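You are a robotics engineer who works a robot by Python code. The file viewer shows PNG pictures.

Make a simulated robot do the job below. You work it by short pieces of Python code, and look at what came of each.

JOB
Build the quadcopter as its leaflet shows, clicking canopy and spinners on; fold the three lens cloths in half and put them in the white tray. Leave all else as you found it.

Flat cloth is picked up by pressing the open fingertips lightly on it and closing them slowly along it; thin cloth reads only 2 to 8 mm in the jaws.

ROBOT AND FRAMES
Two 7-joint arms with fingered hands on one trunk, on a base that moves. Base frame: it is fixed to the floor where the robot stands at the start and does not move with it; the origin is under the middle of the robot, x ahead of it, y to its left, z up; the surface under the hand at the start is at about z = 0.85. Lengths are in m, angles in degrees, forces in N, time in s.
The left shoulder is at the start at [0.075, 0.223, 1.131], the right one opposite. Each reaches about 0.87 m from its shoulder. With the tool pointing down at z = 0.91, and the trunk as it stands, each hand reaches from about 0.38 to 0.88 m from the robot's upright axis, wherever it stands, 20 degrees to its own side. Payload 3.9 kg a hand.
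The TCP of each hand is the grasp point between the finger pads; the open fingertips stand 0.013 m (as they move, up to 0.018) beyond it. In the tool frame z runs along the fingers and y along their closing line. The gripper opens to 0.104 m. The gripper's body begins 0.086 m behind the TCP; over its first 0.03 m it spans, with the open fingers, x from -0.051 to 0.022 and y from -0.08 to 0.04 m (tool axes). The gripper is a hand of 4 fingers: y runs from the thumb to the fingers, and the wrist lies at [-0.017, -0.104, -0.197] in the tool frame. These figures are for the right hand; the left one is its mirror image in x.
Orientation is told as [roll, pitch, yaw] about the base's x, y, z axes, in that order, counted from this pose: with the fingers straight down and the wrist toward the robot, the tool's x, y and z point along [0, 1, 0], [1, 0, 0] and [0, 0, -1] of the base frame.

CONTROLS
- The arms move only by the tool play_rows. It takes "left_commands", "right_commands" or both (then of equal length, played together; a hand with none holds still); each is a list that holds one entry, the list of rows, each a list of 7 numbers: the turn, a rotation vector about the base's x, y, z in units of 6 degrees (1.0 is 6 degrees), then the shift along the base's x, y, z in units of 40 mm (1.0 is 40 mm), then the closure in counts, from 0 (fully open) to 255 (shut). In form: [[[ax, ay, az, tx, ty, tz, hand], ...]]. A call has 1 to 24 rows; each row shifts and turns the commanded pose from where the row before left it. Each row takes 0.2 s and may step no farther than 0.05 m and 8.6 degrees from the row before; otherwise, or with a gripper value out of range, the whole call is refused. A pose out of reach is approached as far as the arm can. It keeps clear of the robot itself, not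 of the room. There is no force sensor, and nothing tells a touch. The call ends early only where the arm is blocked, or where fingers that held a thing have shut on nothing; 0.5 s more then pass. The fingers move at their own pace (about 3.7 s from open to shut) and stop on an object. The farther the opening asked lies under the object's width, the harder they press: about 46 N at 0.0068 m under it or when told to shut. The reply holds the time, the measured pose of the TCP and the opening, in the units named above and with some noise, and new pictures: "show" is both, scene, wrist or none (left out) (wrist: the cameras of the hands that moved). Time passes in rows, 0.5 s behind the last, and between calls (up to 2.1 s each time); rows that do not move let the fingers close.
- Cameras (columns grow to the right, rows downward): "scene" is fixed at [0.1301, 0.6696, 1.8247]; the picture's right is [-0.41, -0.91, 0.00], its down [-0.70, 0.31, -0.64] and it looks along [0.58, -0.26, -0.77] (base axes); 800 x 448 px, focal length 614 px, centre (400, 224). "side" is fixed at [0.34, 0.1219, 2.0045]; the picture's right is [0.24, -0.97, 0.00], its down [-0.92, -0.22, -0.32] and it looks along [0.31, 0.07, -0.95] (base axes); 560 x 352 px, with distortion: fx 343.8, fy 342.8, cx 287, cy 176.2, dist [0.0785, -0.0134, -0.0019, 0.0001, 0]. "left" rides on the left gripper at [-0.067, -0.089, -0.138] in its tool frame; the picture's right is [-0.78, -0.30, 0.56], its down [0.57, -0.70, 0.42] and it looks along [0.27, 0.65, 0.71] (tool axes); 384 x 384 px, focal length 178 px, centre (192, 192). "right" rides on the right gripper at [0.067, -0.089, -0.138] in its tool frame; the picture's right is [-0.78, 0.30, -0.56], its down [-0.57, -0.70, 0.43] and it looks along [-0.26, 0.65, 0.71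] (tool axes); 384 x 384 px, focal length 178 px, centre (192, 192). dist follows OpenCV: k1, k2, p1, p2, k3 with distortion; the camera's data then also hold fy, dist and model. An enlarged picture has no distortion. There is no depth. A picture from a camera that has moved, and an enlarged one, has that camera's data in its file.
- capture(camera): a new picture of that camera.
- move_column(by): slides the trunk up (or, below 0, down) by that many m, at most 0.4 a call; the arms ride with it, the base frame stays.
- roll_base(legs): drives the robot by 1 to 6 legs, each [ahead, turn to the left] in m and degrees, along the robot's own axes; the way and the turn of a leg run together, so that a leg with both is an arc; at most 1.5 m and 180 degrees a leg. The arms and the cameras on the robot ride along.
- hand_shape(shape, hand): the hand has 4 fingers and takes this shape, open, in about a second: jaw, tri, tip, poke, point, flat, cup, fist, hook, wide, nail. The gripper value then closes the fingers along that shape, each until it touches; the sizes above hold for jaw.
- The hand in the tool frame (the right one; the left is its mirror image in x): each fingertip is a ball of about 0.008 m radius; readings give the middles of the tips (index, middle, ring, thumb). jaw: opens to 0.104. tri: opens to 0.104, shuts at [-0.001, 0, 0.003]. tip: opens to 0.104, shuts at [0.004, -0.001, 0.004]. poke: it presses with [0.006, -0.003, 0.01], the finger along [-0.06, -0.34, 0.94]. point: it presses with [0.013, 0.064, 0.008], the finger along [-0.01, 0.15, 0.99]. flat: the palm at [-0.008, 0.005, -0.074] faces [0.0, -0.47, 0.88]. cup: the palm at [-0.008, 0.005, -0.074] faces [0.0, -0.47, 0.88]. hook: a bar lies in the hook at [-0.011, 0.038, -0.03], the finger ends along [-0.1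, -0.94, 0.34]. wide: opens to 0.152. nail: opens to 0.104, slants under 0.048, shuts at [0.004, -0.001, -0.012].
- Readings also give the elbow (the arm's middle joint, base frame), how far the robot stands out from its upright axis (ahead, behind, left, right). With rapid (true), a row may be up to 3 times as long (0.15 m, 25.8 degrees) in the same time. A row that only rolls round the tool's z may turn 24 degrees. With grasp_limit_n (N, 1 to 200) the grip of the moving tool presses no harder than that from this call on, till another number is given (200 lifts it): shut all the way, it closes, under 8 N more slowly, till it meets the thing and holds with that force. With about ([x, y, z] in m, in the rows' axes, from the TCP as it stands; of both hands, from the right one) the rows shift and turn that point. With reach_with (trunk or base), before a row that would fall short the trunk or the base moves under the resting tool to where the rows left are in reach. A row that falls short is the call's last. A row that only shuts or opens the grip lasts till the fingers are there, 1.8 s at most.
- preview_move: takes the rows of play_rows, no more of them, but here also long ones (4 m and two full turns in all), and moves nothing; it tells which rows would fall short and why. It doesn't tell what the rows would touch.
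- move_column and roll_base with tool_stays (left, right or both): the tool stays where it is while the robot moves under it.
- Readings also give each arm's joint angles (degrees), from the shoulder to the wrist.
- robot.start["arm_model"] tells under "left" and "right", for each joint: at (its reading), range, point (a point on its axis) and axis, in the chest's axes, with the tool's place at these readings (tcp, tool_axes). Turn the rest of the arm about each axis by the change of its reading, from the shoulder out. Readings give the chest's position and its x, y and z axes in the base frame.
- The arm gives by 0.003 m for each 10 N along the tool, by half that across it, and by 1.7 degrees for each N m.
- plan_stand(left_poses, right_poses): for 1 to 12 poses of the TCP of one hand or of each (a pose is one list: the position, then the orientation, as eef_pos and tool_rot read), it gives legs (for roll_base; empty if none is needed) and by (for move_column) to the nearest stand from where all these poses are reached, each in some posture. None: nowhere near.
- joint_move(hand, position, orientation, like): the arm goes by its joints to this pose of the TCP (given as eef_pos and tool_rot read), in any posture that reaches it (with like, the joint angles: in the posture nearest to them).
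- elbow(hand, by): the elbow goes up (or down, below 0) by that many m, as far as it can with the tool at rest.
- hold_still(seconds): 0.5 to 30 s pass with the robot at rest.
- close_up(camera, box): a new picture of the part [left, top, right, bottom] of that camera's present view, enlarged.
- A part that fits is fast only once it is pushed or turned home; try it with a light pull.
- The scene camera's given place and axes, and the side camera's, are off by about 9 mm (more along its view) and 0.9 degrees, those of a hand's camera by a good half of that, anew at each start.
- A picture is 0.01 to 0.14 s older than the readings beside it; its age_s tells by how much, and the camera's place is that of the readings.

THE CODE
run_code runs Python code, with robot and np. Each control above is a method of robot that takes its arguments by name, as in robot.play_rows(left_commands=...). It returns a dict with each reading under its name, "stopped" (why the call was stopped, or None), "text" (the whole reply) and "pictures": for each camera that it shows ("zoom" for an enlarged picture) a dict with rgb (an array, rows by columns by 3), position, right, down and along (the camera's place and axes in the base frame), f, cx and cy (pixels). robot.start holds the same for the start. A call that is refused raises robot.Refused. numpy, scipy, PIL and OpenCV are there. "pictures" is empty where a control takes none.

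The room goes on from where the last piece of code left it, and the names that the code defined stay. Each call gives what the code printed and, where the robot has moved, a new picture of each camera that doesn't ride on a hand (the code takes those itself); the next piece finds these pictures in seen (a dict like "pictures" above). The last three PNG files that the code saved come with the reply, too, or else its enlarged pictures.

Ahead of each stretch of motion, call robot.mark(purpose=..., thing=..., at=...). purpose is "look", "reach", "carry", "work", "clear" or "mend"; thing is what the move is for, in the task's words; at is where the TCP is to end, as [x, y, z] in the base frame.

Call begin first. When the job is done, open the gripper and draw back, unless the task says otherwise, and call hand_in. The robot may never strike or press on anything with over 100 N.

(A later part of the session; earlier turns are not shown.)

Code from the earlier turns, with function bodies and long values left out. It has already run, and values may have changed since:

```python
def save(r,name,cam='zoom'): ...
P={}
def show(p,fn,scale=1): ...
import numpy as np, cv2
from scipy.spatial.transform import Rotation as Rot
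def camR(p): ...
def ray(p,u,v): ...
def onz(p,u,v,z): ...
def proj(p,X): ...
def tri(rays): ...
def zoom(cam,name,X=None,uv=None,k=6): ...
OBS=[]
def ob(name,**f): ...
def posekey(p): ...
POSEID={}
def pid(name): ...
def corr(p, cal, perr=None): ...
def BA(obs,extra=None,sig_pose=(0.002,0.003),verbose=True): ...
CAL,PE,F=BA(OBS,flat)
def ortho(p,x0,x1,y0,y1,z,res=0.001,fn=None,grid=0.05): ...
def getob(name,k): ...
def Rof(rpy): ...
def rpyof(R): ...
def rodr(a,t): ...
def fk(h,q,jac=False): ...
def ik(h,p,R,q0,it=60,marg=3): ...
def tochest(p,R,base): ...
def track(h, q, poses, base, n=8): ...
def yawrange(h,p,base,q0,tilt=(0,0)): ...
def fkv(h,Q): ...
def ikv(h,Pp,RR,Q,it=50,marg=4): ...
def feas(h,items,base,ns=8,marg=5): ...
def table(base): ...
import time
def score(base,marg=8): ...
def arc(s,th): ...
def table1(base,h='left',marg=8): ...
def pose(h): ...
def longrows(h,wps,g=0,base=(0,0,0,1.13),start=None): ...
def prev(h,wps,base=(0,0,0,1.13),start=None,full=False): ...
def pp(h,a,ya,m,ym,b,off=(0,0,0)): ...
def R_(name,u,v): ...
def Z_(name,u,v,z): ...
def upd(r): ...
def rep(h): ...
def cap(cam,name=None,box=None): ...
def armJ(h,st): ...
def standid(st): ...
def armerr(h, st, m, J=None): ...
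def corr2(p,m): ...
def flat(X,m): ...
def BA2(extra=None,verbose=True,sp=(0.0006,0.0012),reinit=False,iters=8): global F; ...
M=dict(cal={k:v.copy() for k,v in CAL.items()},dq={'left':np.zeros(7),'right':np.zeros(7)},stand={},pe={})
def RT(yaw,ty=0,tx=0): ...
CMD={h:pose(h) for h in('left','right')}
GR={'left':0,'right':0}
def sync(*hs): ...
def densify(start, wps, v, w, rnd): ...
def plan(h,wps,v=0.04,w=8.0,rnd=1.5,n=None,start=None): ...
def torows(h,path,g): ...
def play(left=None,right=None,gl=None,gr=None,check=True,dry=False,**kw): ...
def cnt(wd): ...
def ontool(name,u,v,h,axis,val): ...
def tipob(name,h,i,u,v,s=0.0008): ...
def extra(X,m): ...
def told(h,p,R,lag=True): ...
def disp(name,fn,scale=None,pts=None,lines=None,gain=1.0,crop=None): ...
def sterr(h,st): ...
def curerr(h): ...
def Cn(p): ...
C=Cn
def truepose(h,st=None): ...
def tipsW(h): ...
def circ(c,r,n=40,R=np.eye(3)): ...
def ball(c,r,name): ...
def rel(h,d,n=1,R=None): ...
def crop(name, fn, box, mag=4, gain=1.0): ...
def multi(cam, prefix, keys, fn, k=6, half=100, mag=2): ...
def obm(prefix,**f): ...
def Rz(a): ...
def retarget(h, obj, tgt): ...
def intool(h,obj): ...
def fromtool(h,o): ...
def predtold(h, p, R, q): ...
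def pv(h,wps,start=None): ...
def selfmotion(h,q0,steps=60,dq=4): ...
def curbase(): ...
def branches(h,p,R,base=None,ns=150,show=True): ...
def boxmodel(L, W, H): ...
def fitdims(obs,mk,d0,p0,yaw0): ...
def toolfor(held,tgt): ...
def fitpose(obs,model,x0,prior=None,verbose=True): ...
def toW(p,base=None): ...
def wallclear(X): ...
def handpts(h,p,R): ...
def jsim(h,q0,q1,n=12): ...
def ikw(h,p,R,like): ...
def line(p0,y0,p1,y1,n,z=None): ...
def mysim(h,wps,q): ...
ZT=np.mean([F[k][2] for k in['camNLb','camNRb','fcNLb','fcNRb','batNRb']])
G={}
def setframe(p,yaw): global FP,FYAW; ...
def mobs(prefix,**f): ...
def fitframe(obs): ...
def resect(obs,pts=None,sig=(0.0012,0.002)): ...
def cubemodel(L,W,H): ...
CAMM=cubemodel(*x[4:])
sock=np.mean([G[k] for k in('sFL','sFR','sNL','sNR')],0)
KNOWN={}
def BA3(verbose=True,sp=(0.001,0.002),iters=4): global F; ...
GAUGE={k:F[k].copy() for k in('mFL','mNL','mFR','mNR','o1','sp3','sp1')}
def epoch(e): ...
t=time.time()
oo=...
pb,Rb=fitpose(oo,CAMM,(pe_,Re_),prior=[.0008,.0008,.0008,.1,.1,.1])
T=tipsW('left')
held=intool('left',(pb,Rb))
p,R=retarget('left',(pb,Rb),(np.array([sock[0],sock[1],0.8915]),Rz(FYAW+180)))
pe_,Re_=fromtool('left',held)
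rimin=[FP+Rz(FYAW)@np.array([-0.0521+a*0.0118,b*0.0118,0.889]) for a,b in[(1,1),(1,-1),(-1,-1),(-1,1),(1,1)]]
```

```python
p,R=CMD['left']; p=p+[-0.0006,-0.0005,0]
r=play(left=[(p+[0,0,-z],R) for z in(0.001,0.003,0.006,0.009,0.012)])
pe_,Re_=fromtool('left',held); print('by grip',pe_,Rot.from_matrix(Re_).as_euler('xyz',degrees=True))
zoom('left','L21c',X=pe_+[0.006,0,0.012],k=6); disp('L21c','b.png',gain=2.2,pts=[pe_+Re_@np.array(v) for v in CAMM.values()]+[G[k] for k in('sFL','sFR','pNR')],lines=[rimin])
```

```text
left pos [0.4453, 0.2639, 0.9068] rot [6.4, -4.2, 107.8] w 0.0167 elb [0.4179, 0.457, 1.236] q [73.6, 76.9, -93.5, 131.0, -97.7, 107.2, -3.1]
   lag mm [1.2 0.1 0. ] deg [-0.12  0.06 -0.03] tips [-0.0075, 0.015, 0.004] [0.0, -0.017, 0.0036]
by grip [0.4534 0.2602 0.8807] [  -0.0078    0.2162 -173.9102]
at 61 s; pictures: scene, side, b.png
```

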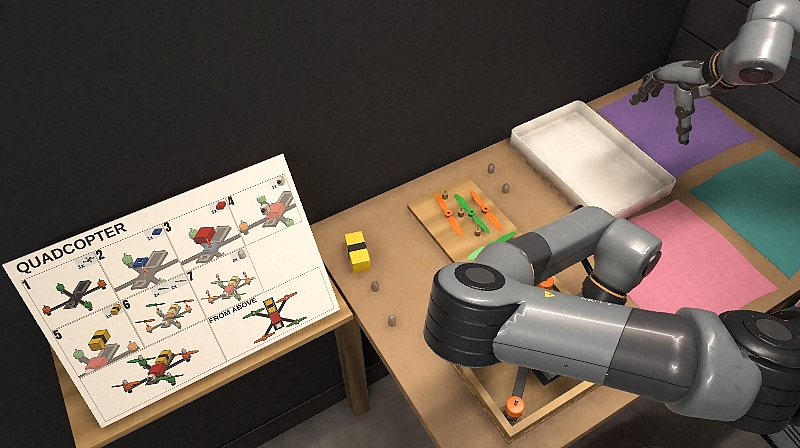

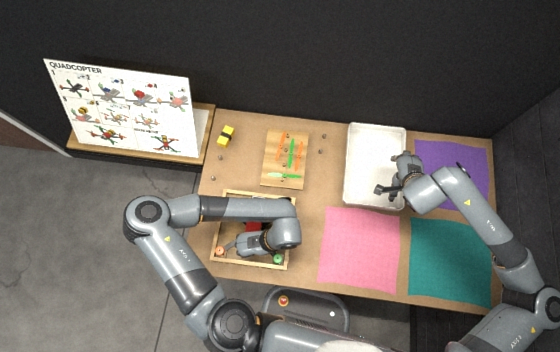

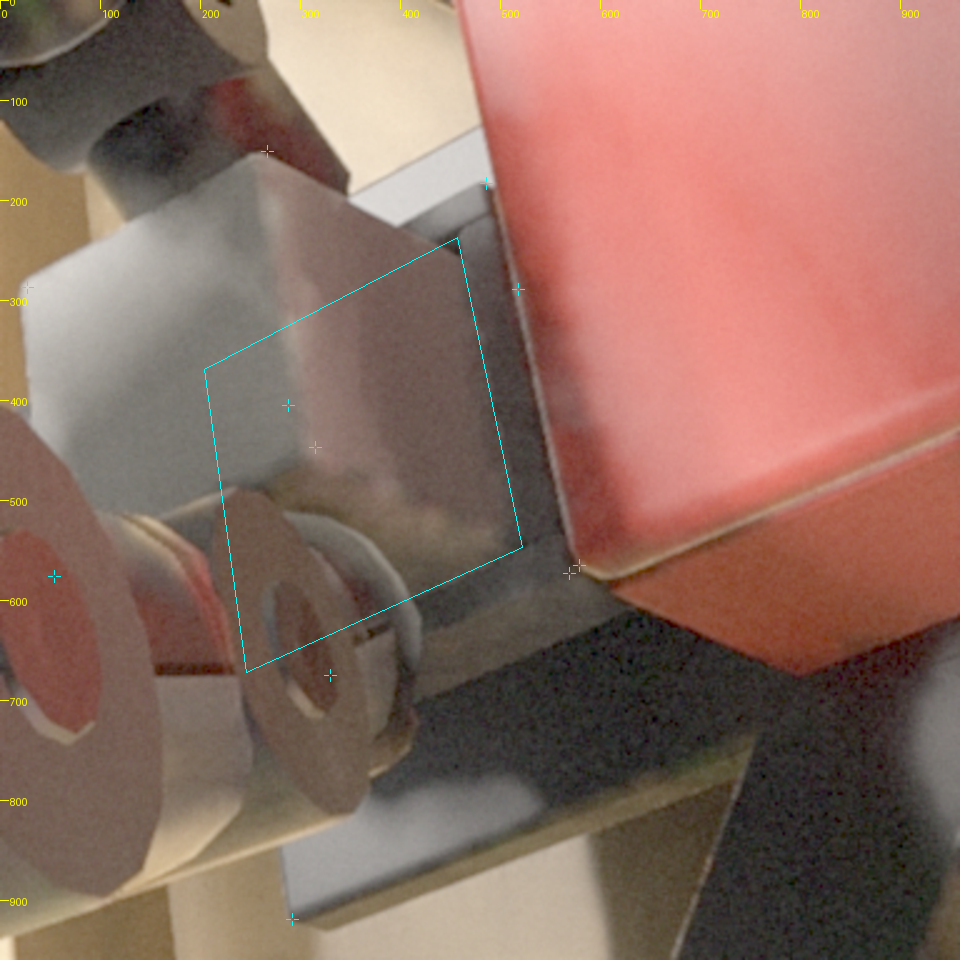

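```python
robot.mark(purpose='clear',thing='camera of the quadcopter',at=[0.53,0.3,0.985])
r=play(left=rel('left',[0,0,0],1),gl=cnt(0.036))
p0,Rr=CMD['left']
r=play(left=plan('left',[(p0+[0,0,0.04],Rr),([0.53,0.305,0.985],RT(100,2))],v=0.03,w=8,rnd=1.2),gl=cnt(0.05))
robot.mark(purpose='reach',thing='battery of the quadcopter',at=[0.816,0.452,0.875])
r=upd(robot.hand_shape(shape='tri',hand='left')); GR['left']=0
p=cap('side','lfS',[150,60,230,180]); disp('lfS','a.png'); p=cap('scene','lfC',[250,140,400,330]); disp('lfC','b.png')
zoom('left','L22',X=(sock+G['bNL'])/2,k=2.2); disp('L22','c.png',gain=1.3,pts=[G[k] for k in('bNL','bNR','bFL','bFR','mNL','mFL')])
```

```text
left pos [0.4451, 0.2637, 0.9064] rot [6.5, -4.2, 107.8] w 0.0348 elb [0.4179, 0.457, 1.236] q [73.5, 76.8, -93.6, 131.0, -97.8, 107.2, -3.1]
   lag mm [ 1.  -0.1 -0.4] deg [-0.15  0.16 -0.03] tips [-0.0091, 0.0235, 0.0051] [-0.0001, -0.0264, 0.0037]
left pos [0.5312, 0.3055, 0.9844] rot [2.4, 0.2, 100.0] w 0.0481 elb [0.366, 0.4779, 1.2839] q [81.7, 90.3, -85.6, 127.1, -98.8, 108.5, -28.8]
   lag mm [ 1.2  0.5 -0.6] deg [-0.27  0.36 -0.  ] tips [-0.0107, 0.0314, 0.0045] [0.0, -0.0329, 0.0032]
at 67 s; pictures: scene, side, a.png, b.png, c.png
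```

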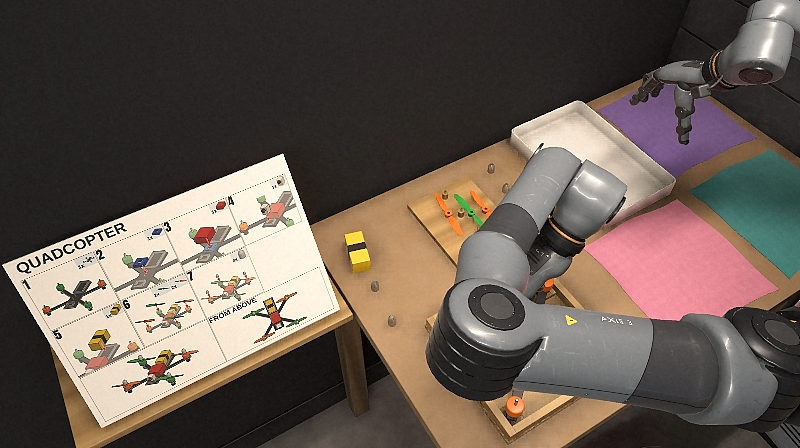

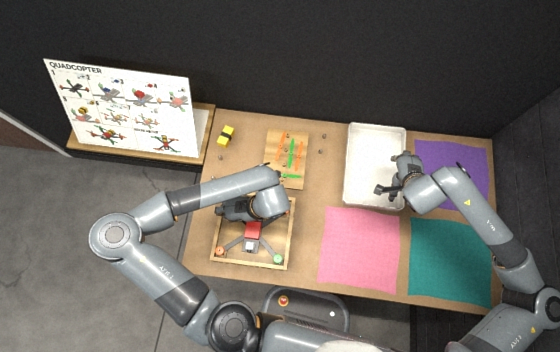

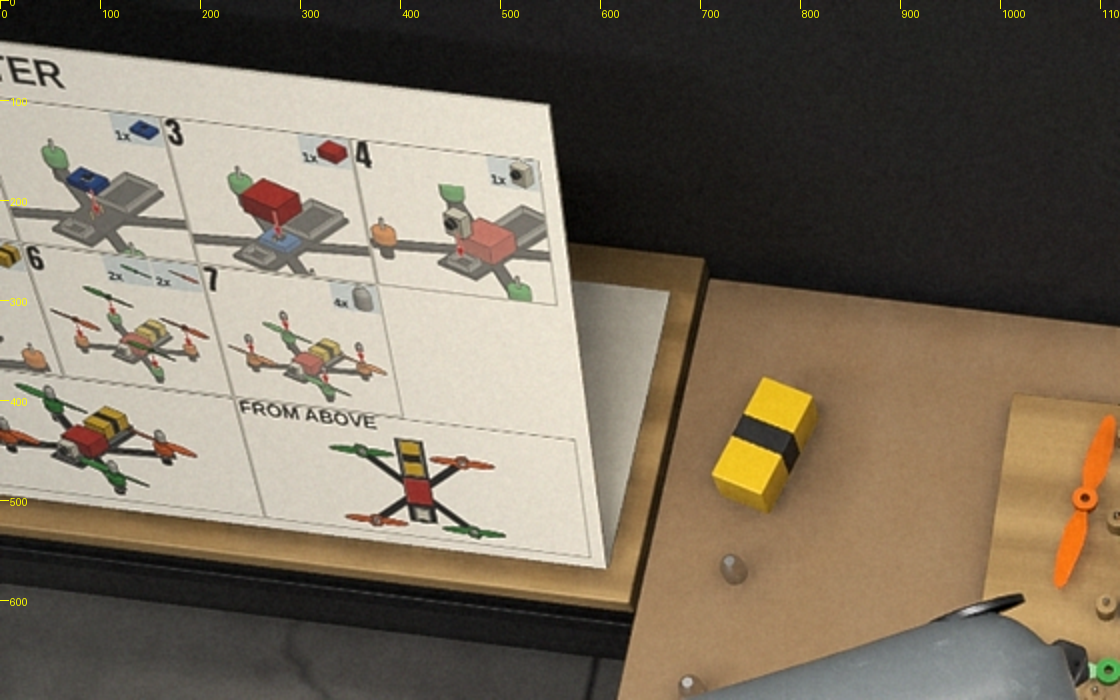

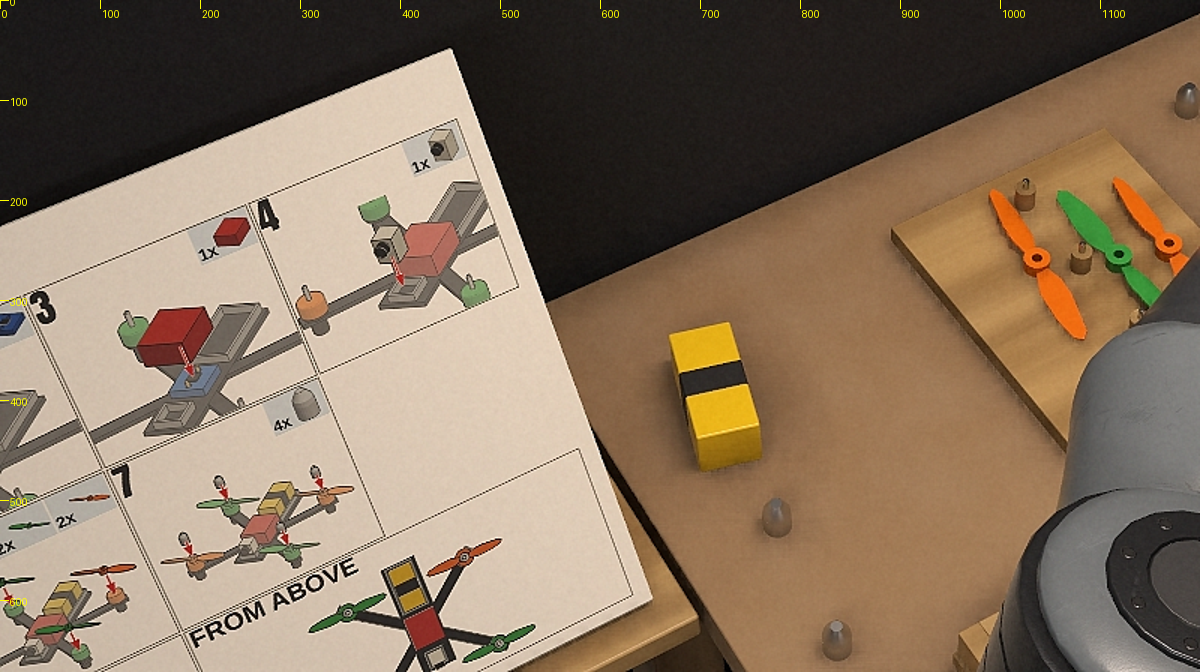

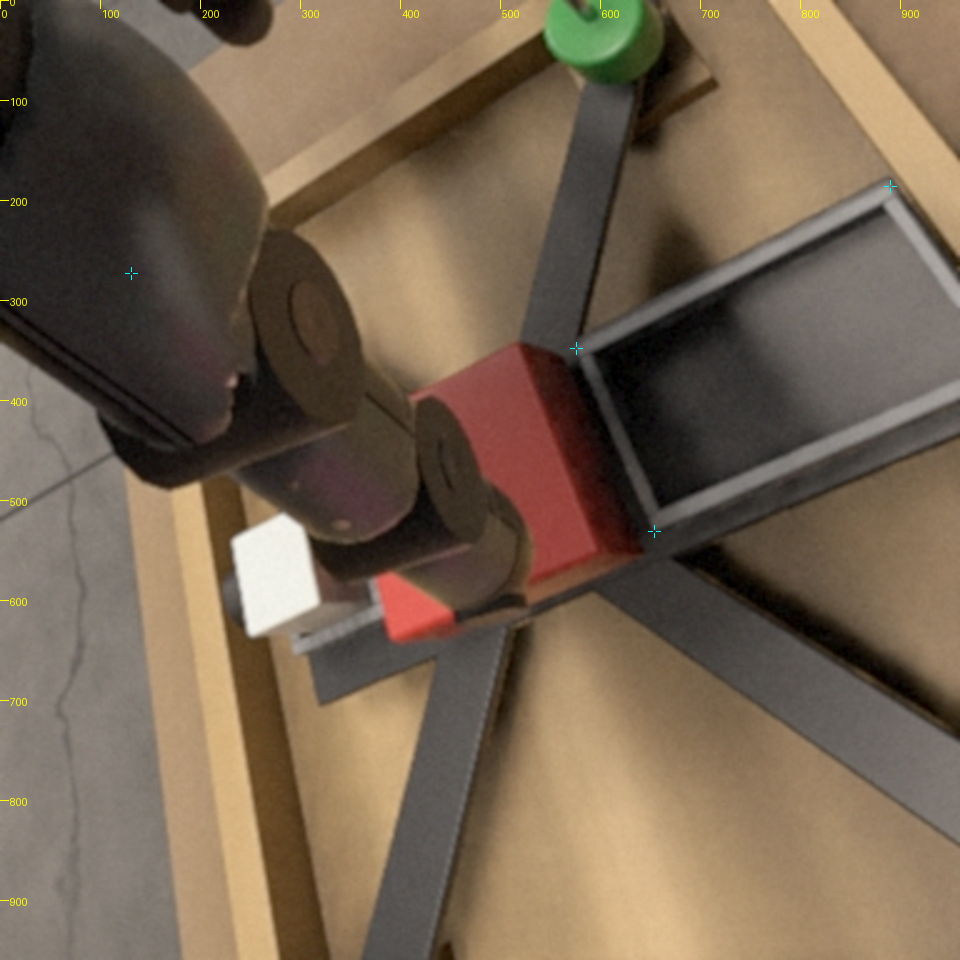

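```python
print('leaflet',tri([R_('lfS',549,104),R_('lfC',452,48)]),tri([R_('lfS',606,568),R_('lfC',652,600)]))
oc=[(o[0],o[1][3:],o[2]*P[o[0]]['scale'],o[3]*P[o[0]]['scale']) for o in OBS if o[1].startswith('bat')]
xb=fitdims(oc,cubemodel,[.071,.034,.031],[.816,.452,.851],-7); BATM=cubemodel(*xb[4:]); byaw=xb[3]*100
Rk=RT(byaw+90); tk=np.array([xb[0],xb[1],ZT+0.022+0.0035])-Rk@[0.001,-0.002,0]
p,R=predtold('left',tk,Rk,[72,62,-90,55,-105,75,-70]); print(tk,p)
path=plan('left',[(p+[-0.03,-0.02,0.085],R),(p+[0,0,0.04],R)],v=0.04,w=8,rnd=1.5)
print(play(left=path+[(p,R)],gl=cnt(0.052),dry=True))
r=play(left=path,gl=cnt(0.052))
zoom('left','L23',X=xb[:3]+[0.005,0,0.02],k=2.5); disp('L23','a.png',gain=1.2,pts=[F[k] for k in('batFL','batFR','batNL','batNR','batNRb')])
```

```text
leaflet (array([0.8643, 0.5443, 1.1155]), [np.float64(0.38), np.float64(0.38)]) (array([0.7142, 0.5281, 0.8539]), [np.float64(0.17), np.float64(0.17)])
pos [0.8155 0.4515 0.8506] yaw -7.098060087246997 dims [0.0714 0.0339 0.0312] rms 0.39841738351233824
[0.8168 0.4534 0.8759] [0.8093 0.4561 0.8745]
(12, 'every row is in reach\nleft fingertips at the last pose, as now bent (base frame): [[0.828, 0.513, 0.87], [0.805, 0.516, 0.869], [0.78, 0.453, 0.928], [0.804, 0.396, 0.874]]')
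left pos [0.81, 0.4565, 0.914] rot [0.6, 1.1, 84.3] w 0.0524 elb [0.4661, 0.416, 1.2241] q [75.9, 64.3, -87.0, 57.5, -113.3, 79.8, -81.2]
   lag mm [ 0.7  0.4 -0.5] deg [-0.24  0.08  0.18] tips [-0.0101, 0.0345, 0.0041] [0.0001, -0.0351, 0.0034]
at 72 s; pictures: scene, side, a.png
```

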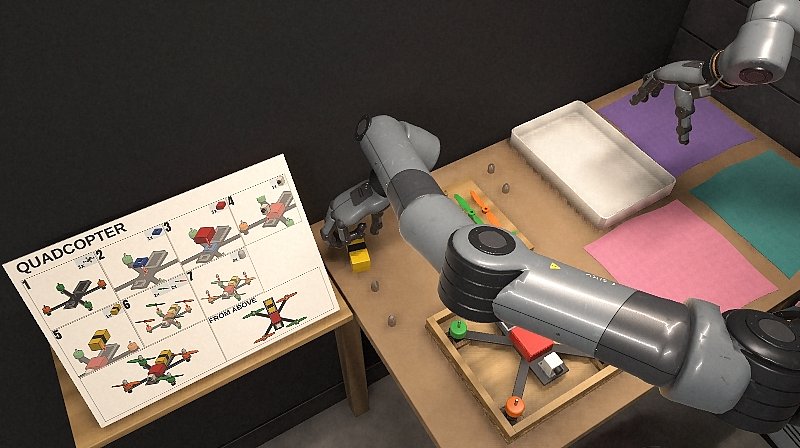

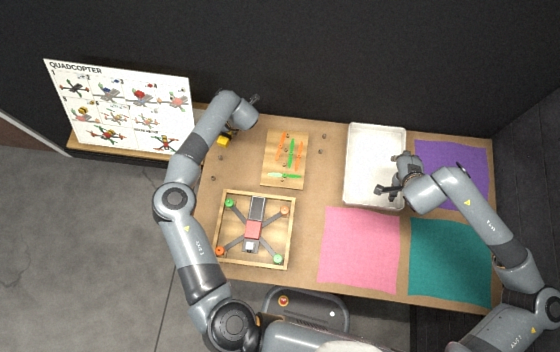

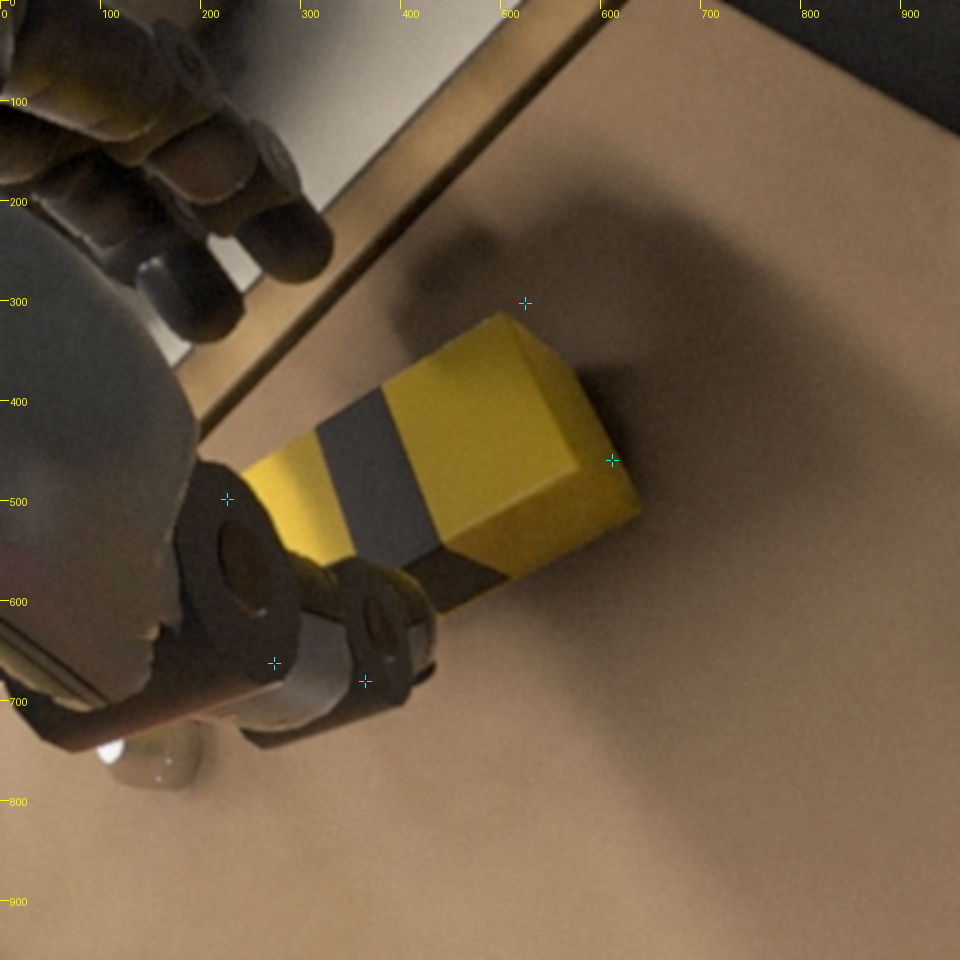

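```python
K=('batFL','batFR','batNL','batNR','batNRb')
for n in('lfC','lfS'): print(n,[(k,(proj(C(n),F[k])*P[n]['scale']).round(0)) for k in K])
zoom('scene','sc23',X=xb[:3]+[0,0,0.03],k=6); disp('sc23','a.png',gain=1.3,pts=[F[k] for k in K]+list(tipsW('left')))
zoom('side','sd23',X=xb[:3]+[0,0,0.03],k=6); disp('sd23','b.png',gain=1.3,pts=[F[k] for k in K])
multi('left','L23m',['sp1','sp2','o1','wFL','wNL','mFL2'],'c.png',half=100,mag=2)
```

```text
lfC [('batFL', array([669., 329.])), ('batFR', array([729., 314.])), ('batNL', array([701., 431.])), ('batNR', array([764., 415.])), ('batNRb', array([766., 449.]))]
lfS [('batFL', array([767., 371.])), ('batFR', array([817., 389.])), ('batNL', array([719., 470.])), ('batNR', array([770., 488.])), ('batNRb', array([778., 509.]))]
at 72 s; pictures: a.png, b.png, c.png
```

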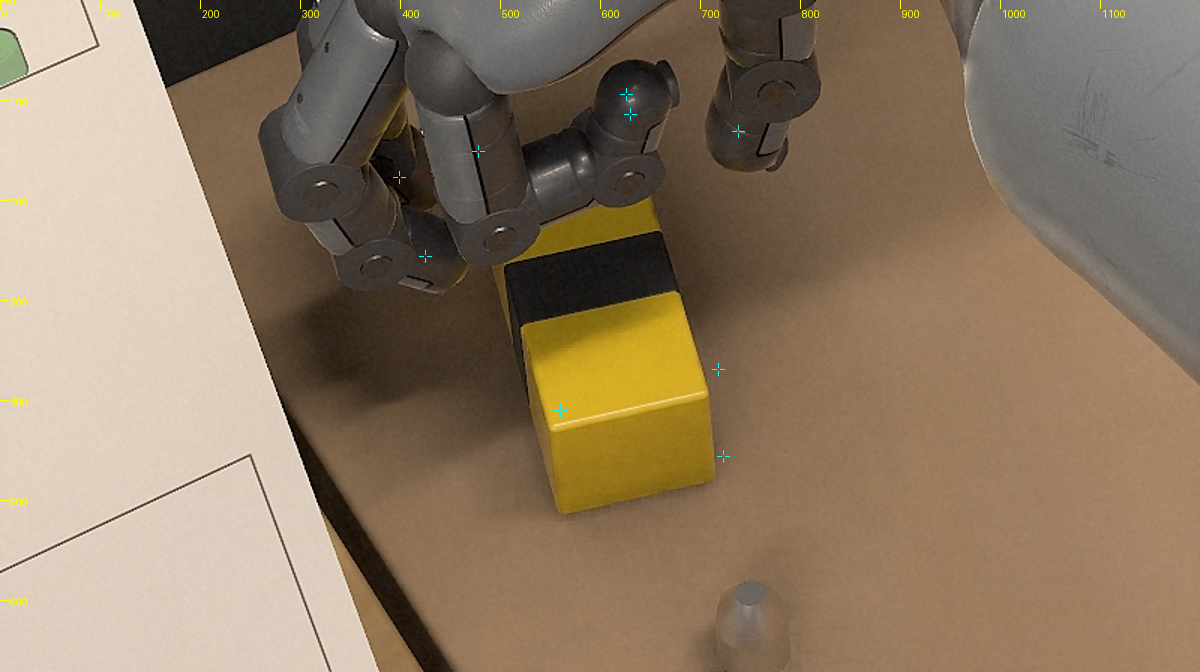

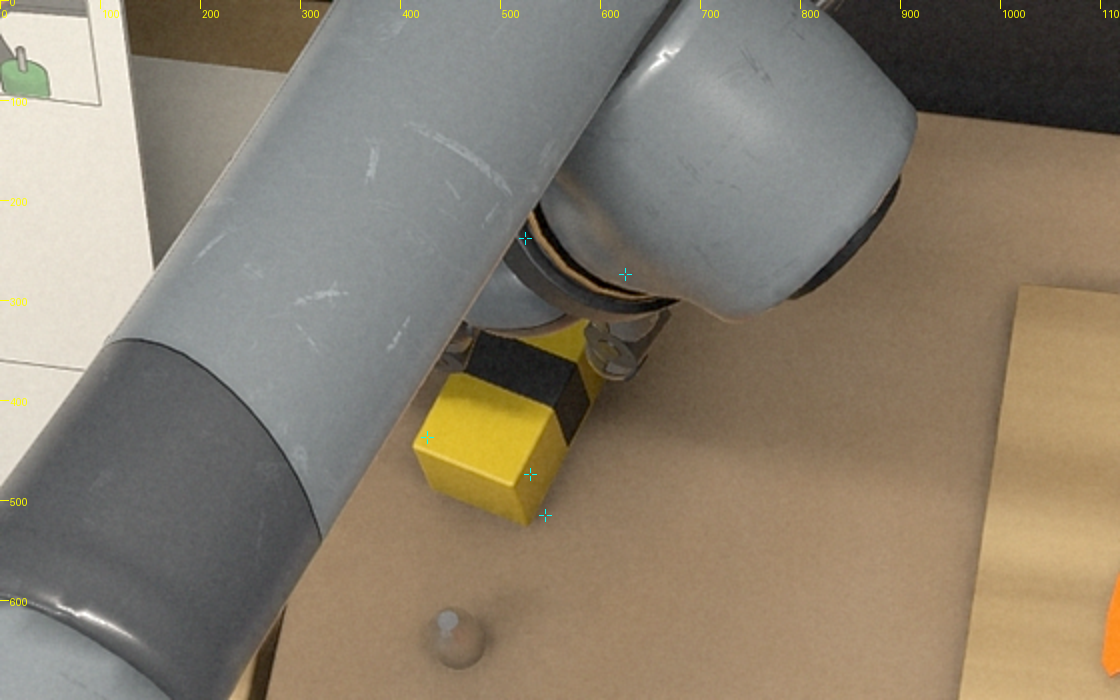

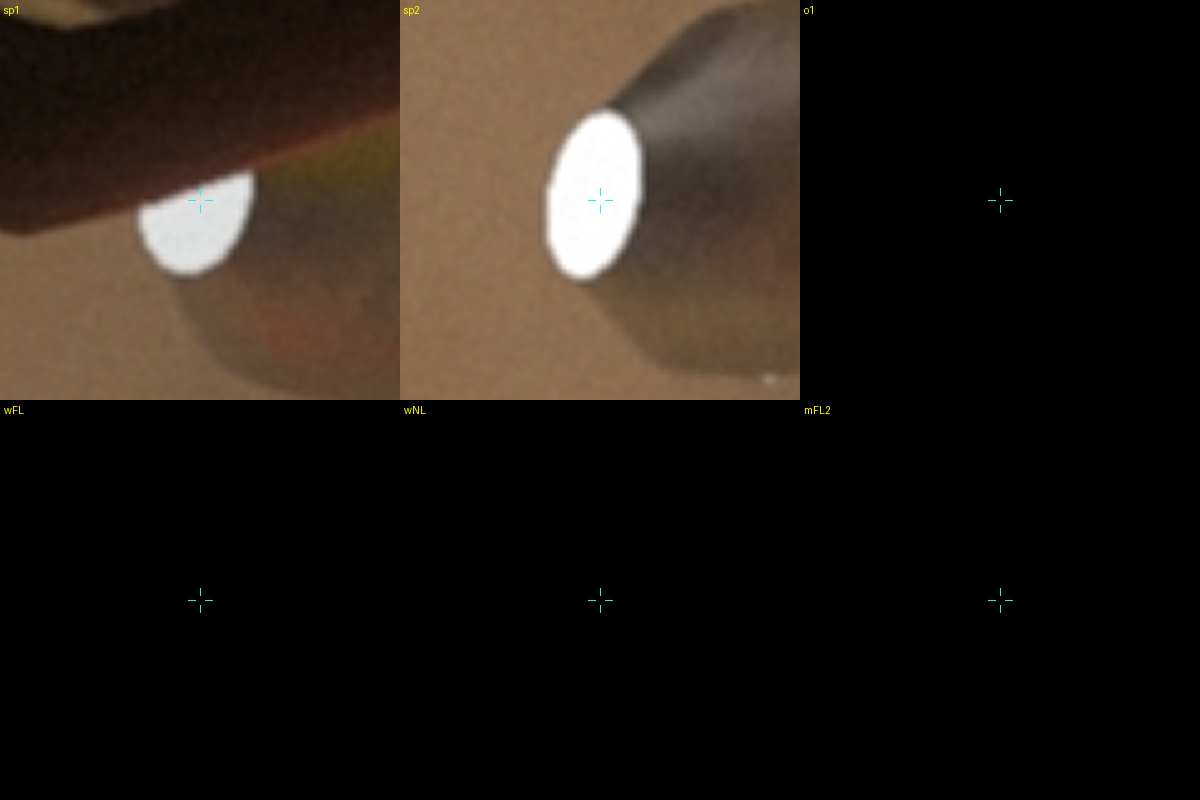

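```python
obm('L23m',sp2=(595,194))
for n in('sc3','sc10'): print(n,[(k,(proj(C(n),F[k])*P[n]['scale']).round(0)) for k in ('batFL','batNR','batNRb')])
pb,Rb=fitpose([('sc23','NL',551,430),('sc23','NR',709,392),('sc23','NLb',561,515),('sc23','NRb',714,481),('sd23','NL',412,447),('sd23','NR',514,485),('sd23','NRb',529,524),('L23','FL',503,311),('L23','FR',580,467),('L23','FRb',643,513),('L23','FLb',571,365)],BATM,(xb[:3],Rz(byaw)))
byaw2=np.degrees(np.arctan2(Rb[1,0],Rb[0,0]))
Rk=RT(byaw2+90); tk=np.array([pb[0],pb[1],ZT+0.022+0.0035])-Rk@[0.001,-0.002,0]
p,R=told('left',tk,Rk)
r=play(left=plan('left',[(p+[0,0,0.022],R),(p,R)],v=0.014,rnd=1.0),gl=cnt(0.048))
r=play(left=rel('left',[0,0,0],2),gl=255,grasp_limit_n=18)
held=intool('left',(pb,Rb))
tray=np.mean([G[k] for k in('bFL','bFR','bNL','bNR')],0); print(tray,held[0])
pt,Rt=toolfor(held,([tray[0],tray[1],tray[2]+0.012],Rz(FYAW)))
p,R=predtold('left',pt,Rt,[80,80,-90,115,-100,100,-25]); print(pt,p,rpyof(R))
p0,Rr=CMD['left']
robot.mark(purpose='carry',thing='battery of the quadcopter',at=[0.575,0.276,0.906])
path=plan('left',[(p0+[0,0,0.055],Rr),(p0+[-0.04,-0.03,0.095],Rr),(p+[0.03,0.02,0.045],R),(p+[0,0,0.02],R),(p,R)],v=0.035,w=8,rnd=1.3)
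r=play(left=path)
pe_,Re_=fromtool('left',held); print('by grip',pe_,Rot.from_matrix(Re_).as_euler('xyz',degrees=True))
pts=[pe_+Re_@np.array(v) for v in BATM.values()]+[G[k] for k in('bFL','bFR','bNL','bNR')]
zoom('left','L24',X=pe_+[0.018,0,0.0],k=2.8); disp('L24','a.png',gain=1.3,pts=pts)
zoom('scene','sc24',X=pe_,k=6); disp('sc24','b.png',gain=1.3,pts=pts)
zoom('side','sd24',X=pe_,k=6); disp('sd24','c.png',pts=pts)
```

```text
sc3 [('batFL', array([255., 358.])), ('batNR', array([495., 576.])), ('batNRb', array([500., 663.]))]
sc10 [('batFL', array([-121., -189.])), ('batNR', array([119.,  30.])), ('batNRb', array([124., 117.]))]
pos [0.8112 0.4544 0.8507] rpy [-0.1  -0.01 -8.66] sd mm [0.19 0.17 0.23] deg [0.29 0.32 0.18] res mm [-0.2  -0.04 -0.08  0.29 -0.11  0.03  0.37 -0.4  -0.08 -0.33 -0.36  0.16  0.1   0.77 -0.05 -0.08  0.43  0.34  0.41 -0.3  -0.81 -0.08]
left pos [0.8061, 0.4582, 0.8746] rot [0.6, 1.0, 82.6] w 0.0478 elb [0.4679, 0.4151, 1.2069] q [72.6, 62.7, -87.7, 56.5, -114.3, 75.5, -80.4]
   lag mm [ 0.9 -0.1 -0.9] deg [-0.12  0.11  0.16] tips [-0.0106, 0.0314, 0.0047] [0.0006, -0.0327, 0.0027]
left pos [0.8062, 0.4578, 0.8745] rot [0.6, 1.0, 82.6] w 0.0286 elb [0.4679, 0.4151, 1.2069] q [72.6, 62.7, -87.7, 56.6, -114.3, 75.5, -80.4]
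   lag mm [ 1.  -0.5 -1. ] deg [-0.12  0.11  0.16] tips [-0.0084, 0.021, 0.0045] [0.0009, -0.0229, 0.0029]
[0.5785 0.2734 0.8888] [ 0.0014 -0.0008  0.0247]
[0.5799 0.2744 0.9255] [0.5726 0.2775 0.9269] [ 1.0343 -0.0573 97.2085]
left pos [0.5732, 0.278, 0.9255] rot [1.3, -0.1, 97.1] w 0.0278 elb [0.423, 0.4521, 1.2512] q [77.4, 76.6, -87.9, 117.4, -105.5, 104.7, -26.3]
   lag mm [ 0.6  0.5 -1.4] deg [ 0.01  0.27 -0.11] tips [-0.0083, 0.0225, 0.0048] [-0.0008, -0.0233, 0.0031]
by grip [0.5783 0.2735 0.8993] [0.0102 0.2561 6.082 ]
at 78 s; pictures: scene, side, a.png, b.png, c.png
```

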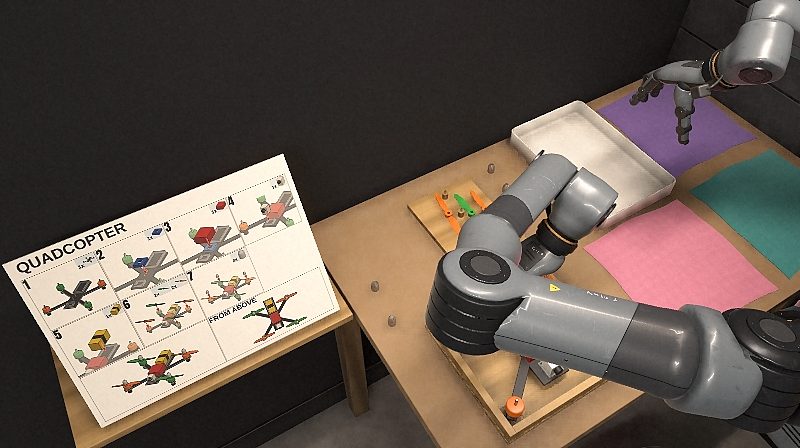

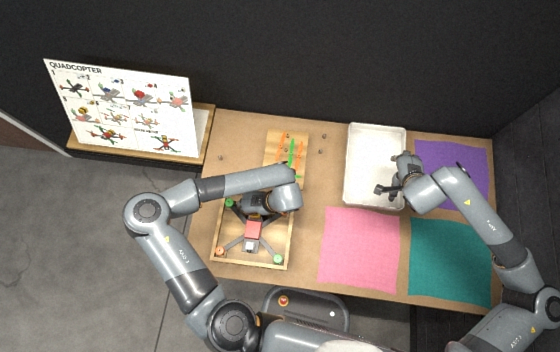

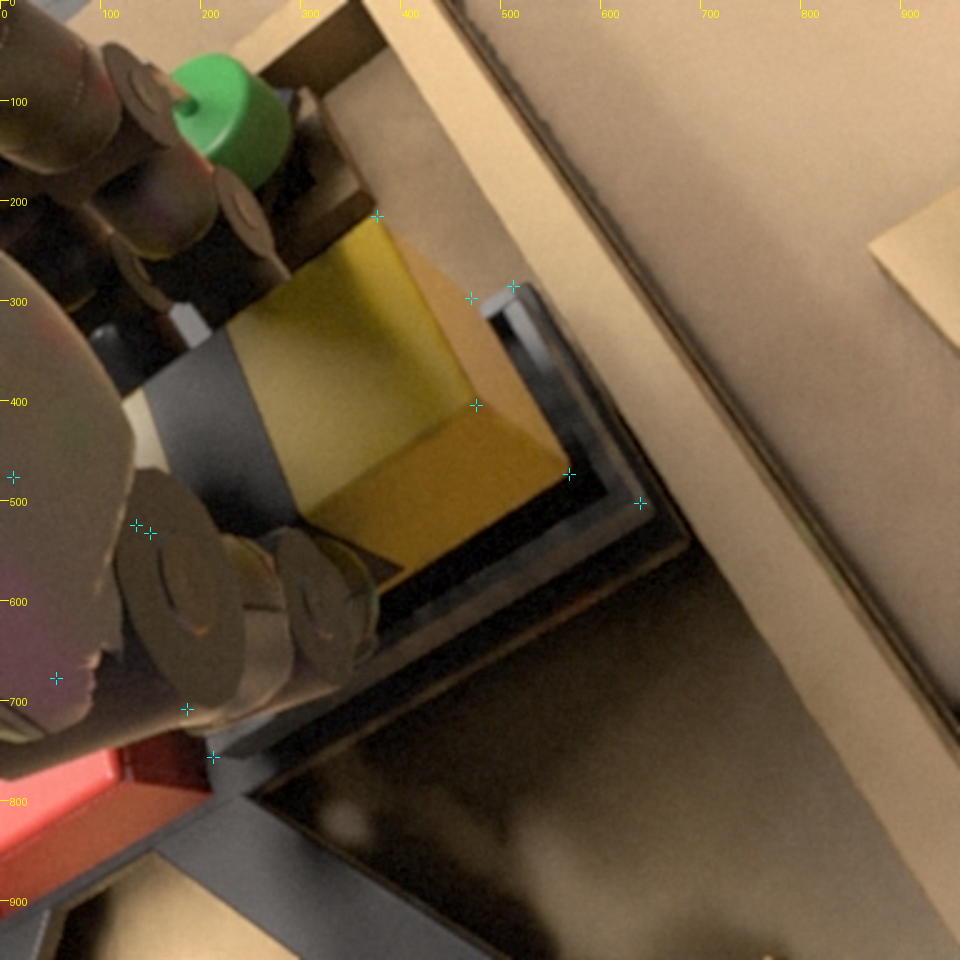

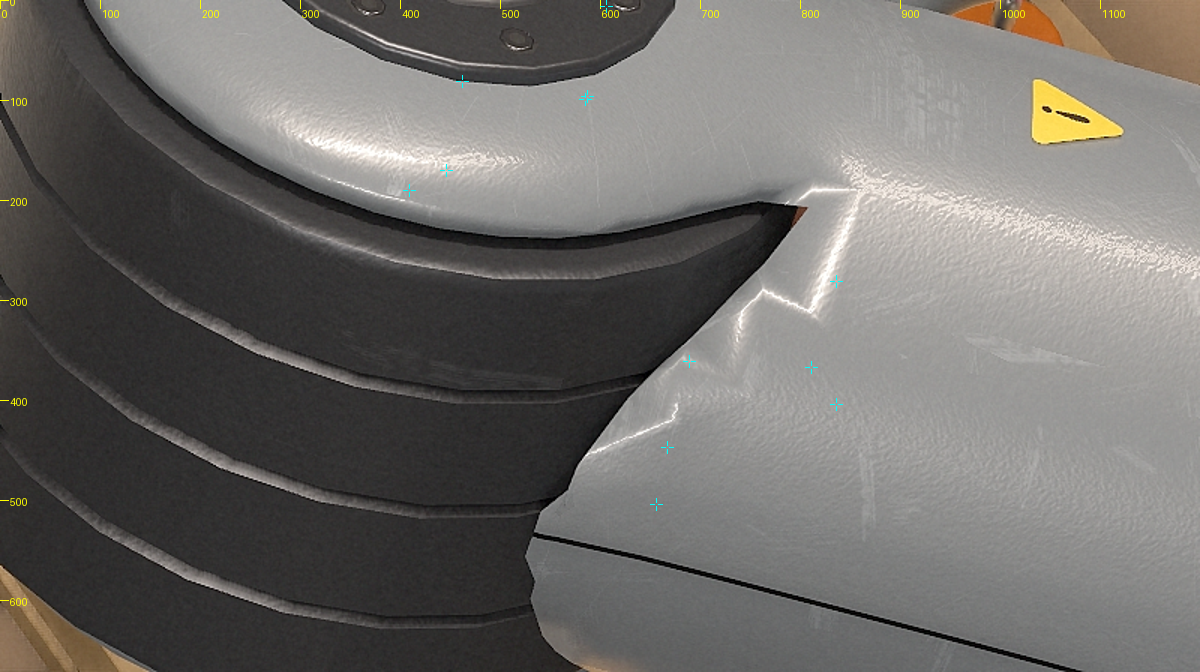

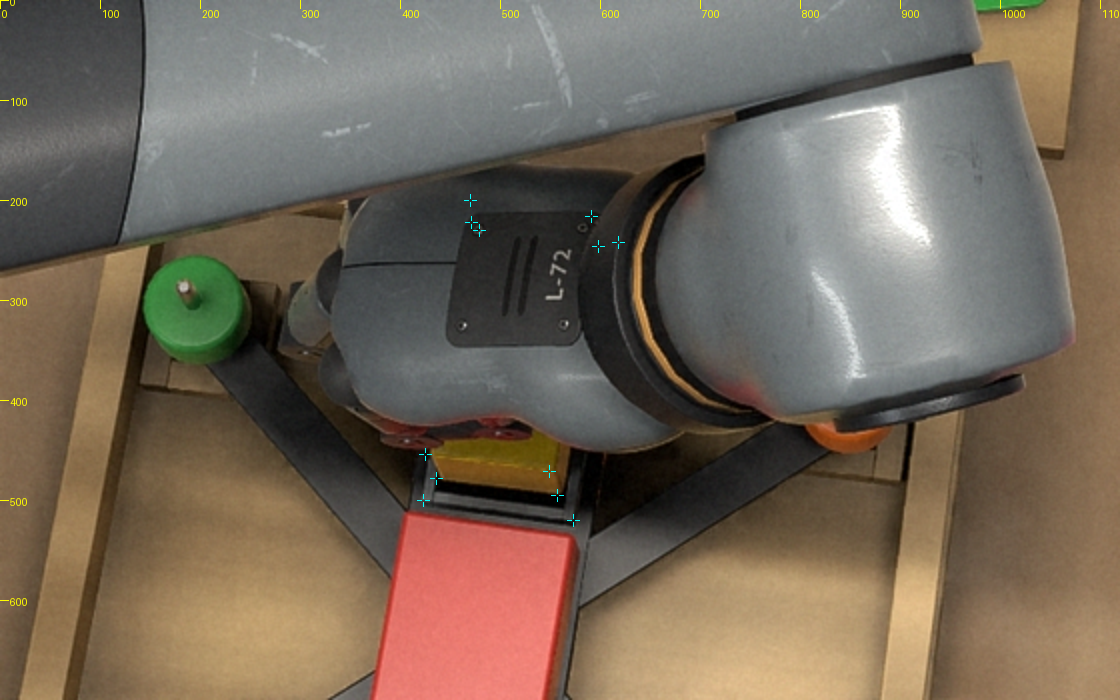

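```python
zoom('left','L24c',X=pe_+Re_@[0.03,0,0.008],k=5); disp('L24c','a.png',gain=2.0)
crop('sd24','b.png',(400,420,610,550),5,gain=2)
multi('left','L24m',['mNR2','mFL2','wNL','sp2','sp1','mFR2'],'c.png',half=90,mag=2)
```

```text
at 78 s; pictures: a.png, b.png, c.png
```

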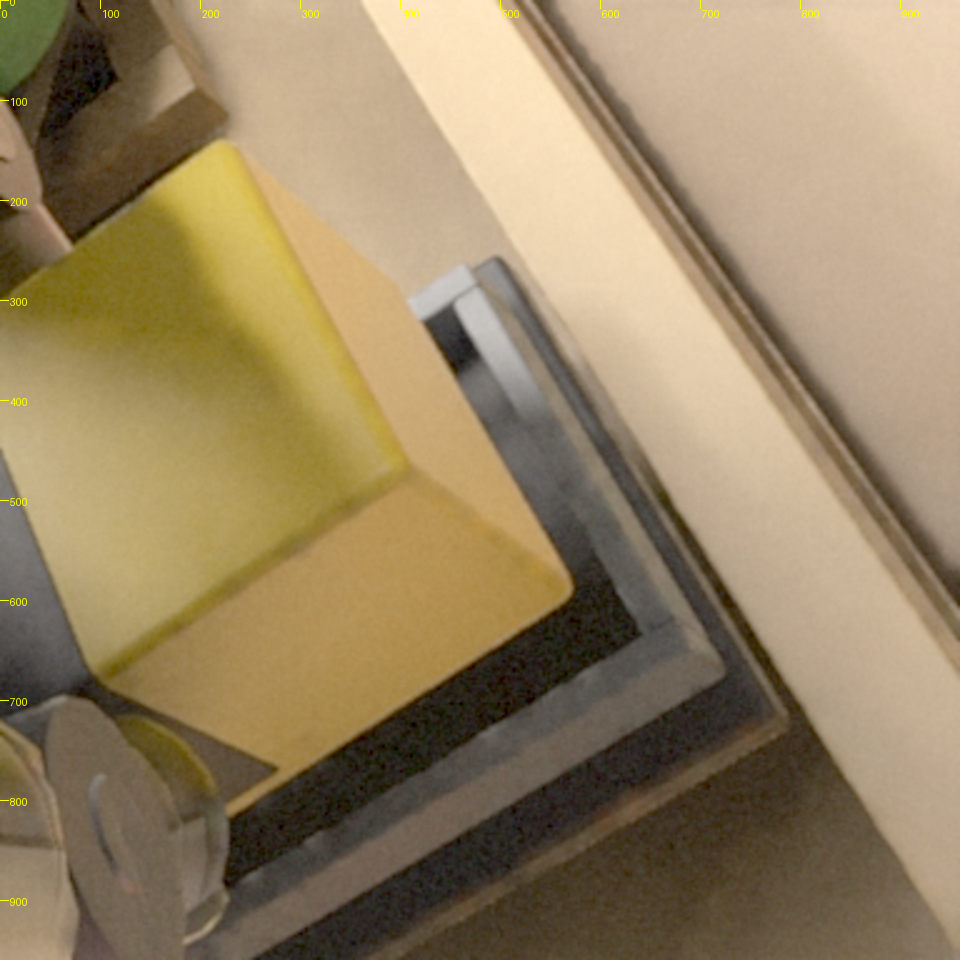

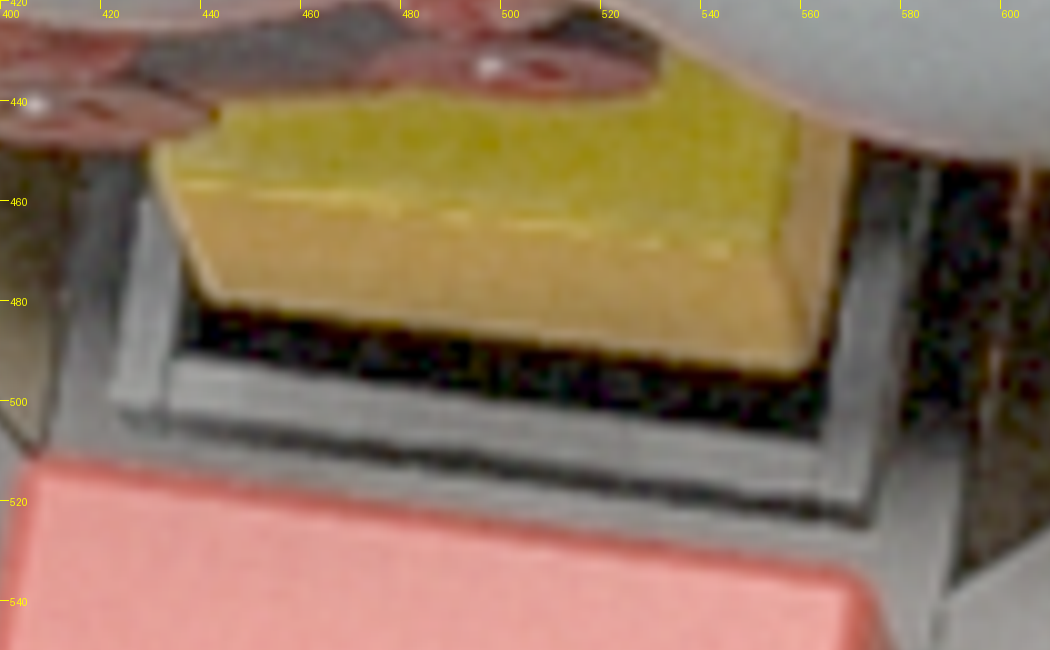

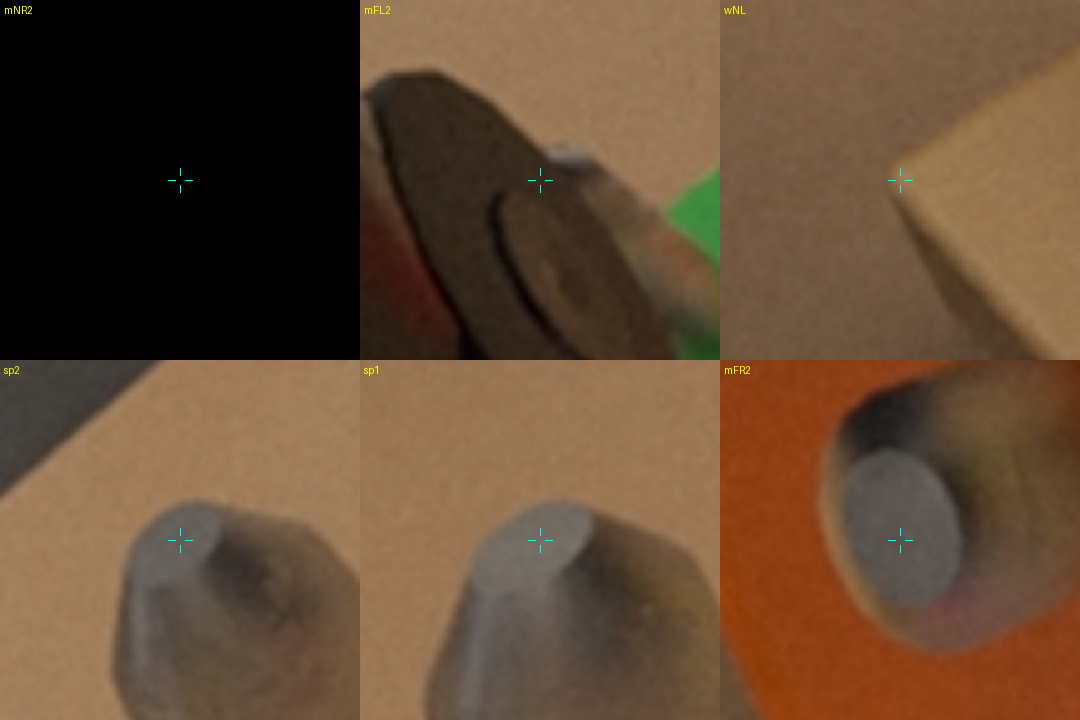

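```python
obm('L24m',wNL=(886,178),sp2=(175,544),sp1=(531,547),mFR2=(902,528)); ob('L24c',bFL2=(464,263)); ob('sd24',bNL2=(422,500),bNR2=(573.5,520))
BA3(verbose=False)
oo=[('L24c','FL',226,137),('L24c','FR',409,471),('L24c','FRb',576,591),('L24c','FLb',392,279),('L24c',('FRb','NRb'),232,817),('L24c',('FL','NL'),5,293),('L24c',('FR','NR'),105,677),('sd24','NLb',441,480),('sd24','NRb',562,495.5),('sd24','NR',554,471),('sd24','NL',430.5,455)]
pb,Rb=fitpose(oo,BATM,(pe_,Re_)); held=intool('left',(pb,Rb)); print(tray,FYAW)
p,R=retarget('left',(pb,Rb),(np.array([tray[0],tray[1],0.8915]),Rz(FYAW)))
r=play(left=plan('left',[(p+[0,0,0.003],R),(p,R)],v=0.004,w=1.5,rnd=0.5))
pe_,Re_=fromtool('left',held); print('by grip',pe_,Rot.from_matrix(Re_).as_euler('xyz',degrees=True))
pts=[pe_+Re_@np.array(v) for v in BATM.values()]+[G[k] for k in('bFL','bFR','bNL','bNR')]
zoom('left','L25c',X=pe_+Re_@[0.03,0,0.008],k=5); disp('L25c','a.png',gain=2.0,pts=pts)
zoom('side','sd25',X=pe_,k=6); disp('sd25','c.png',pts=pts,gain=1.5)
```

```text
pos [0.5788 0.2731 0.8993] rpy [ 0.37 -0.04  7.08] sd mm [0.12 0.16 0.3 ] deg [0.19 0.22 0.15] res mm [-0.18 -0.11  0.   -0.01 -0.05  0.04  0.07  0.15 -0.27  0.35 -0.   -0.09 -0.35 -0.05 -0.62  0.26 -0.26  0.02  0.03]
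[0.5785 0.2734 0.8888] 6.1631664738702385
left pos [0.5739, 0.2778, 0.9183] rot [1.4, 0.5, 96.3] w 0.0278 elb [0.4239, 0.4508, 1.2521] q [78.1, 76.5, -89.8, 117.2, -105.8, 102.7, -26.8]
   lag mm [ 1.5 -0.1 -0.8] deg [-0.22  0.31  0.  ] tips [-0.0083, 0.0225, 0.0048] [0.0003, -0.0229, 0.0029]
by grip [0.5795 0.2728 0.8921] [-0.1969  0.074   6.244 ]
at 79 s; pictures: scene, side, a.png, c.png
```

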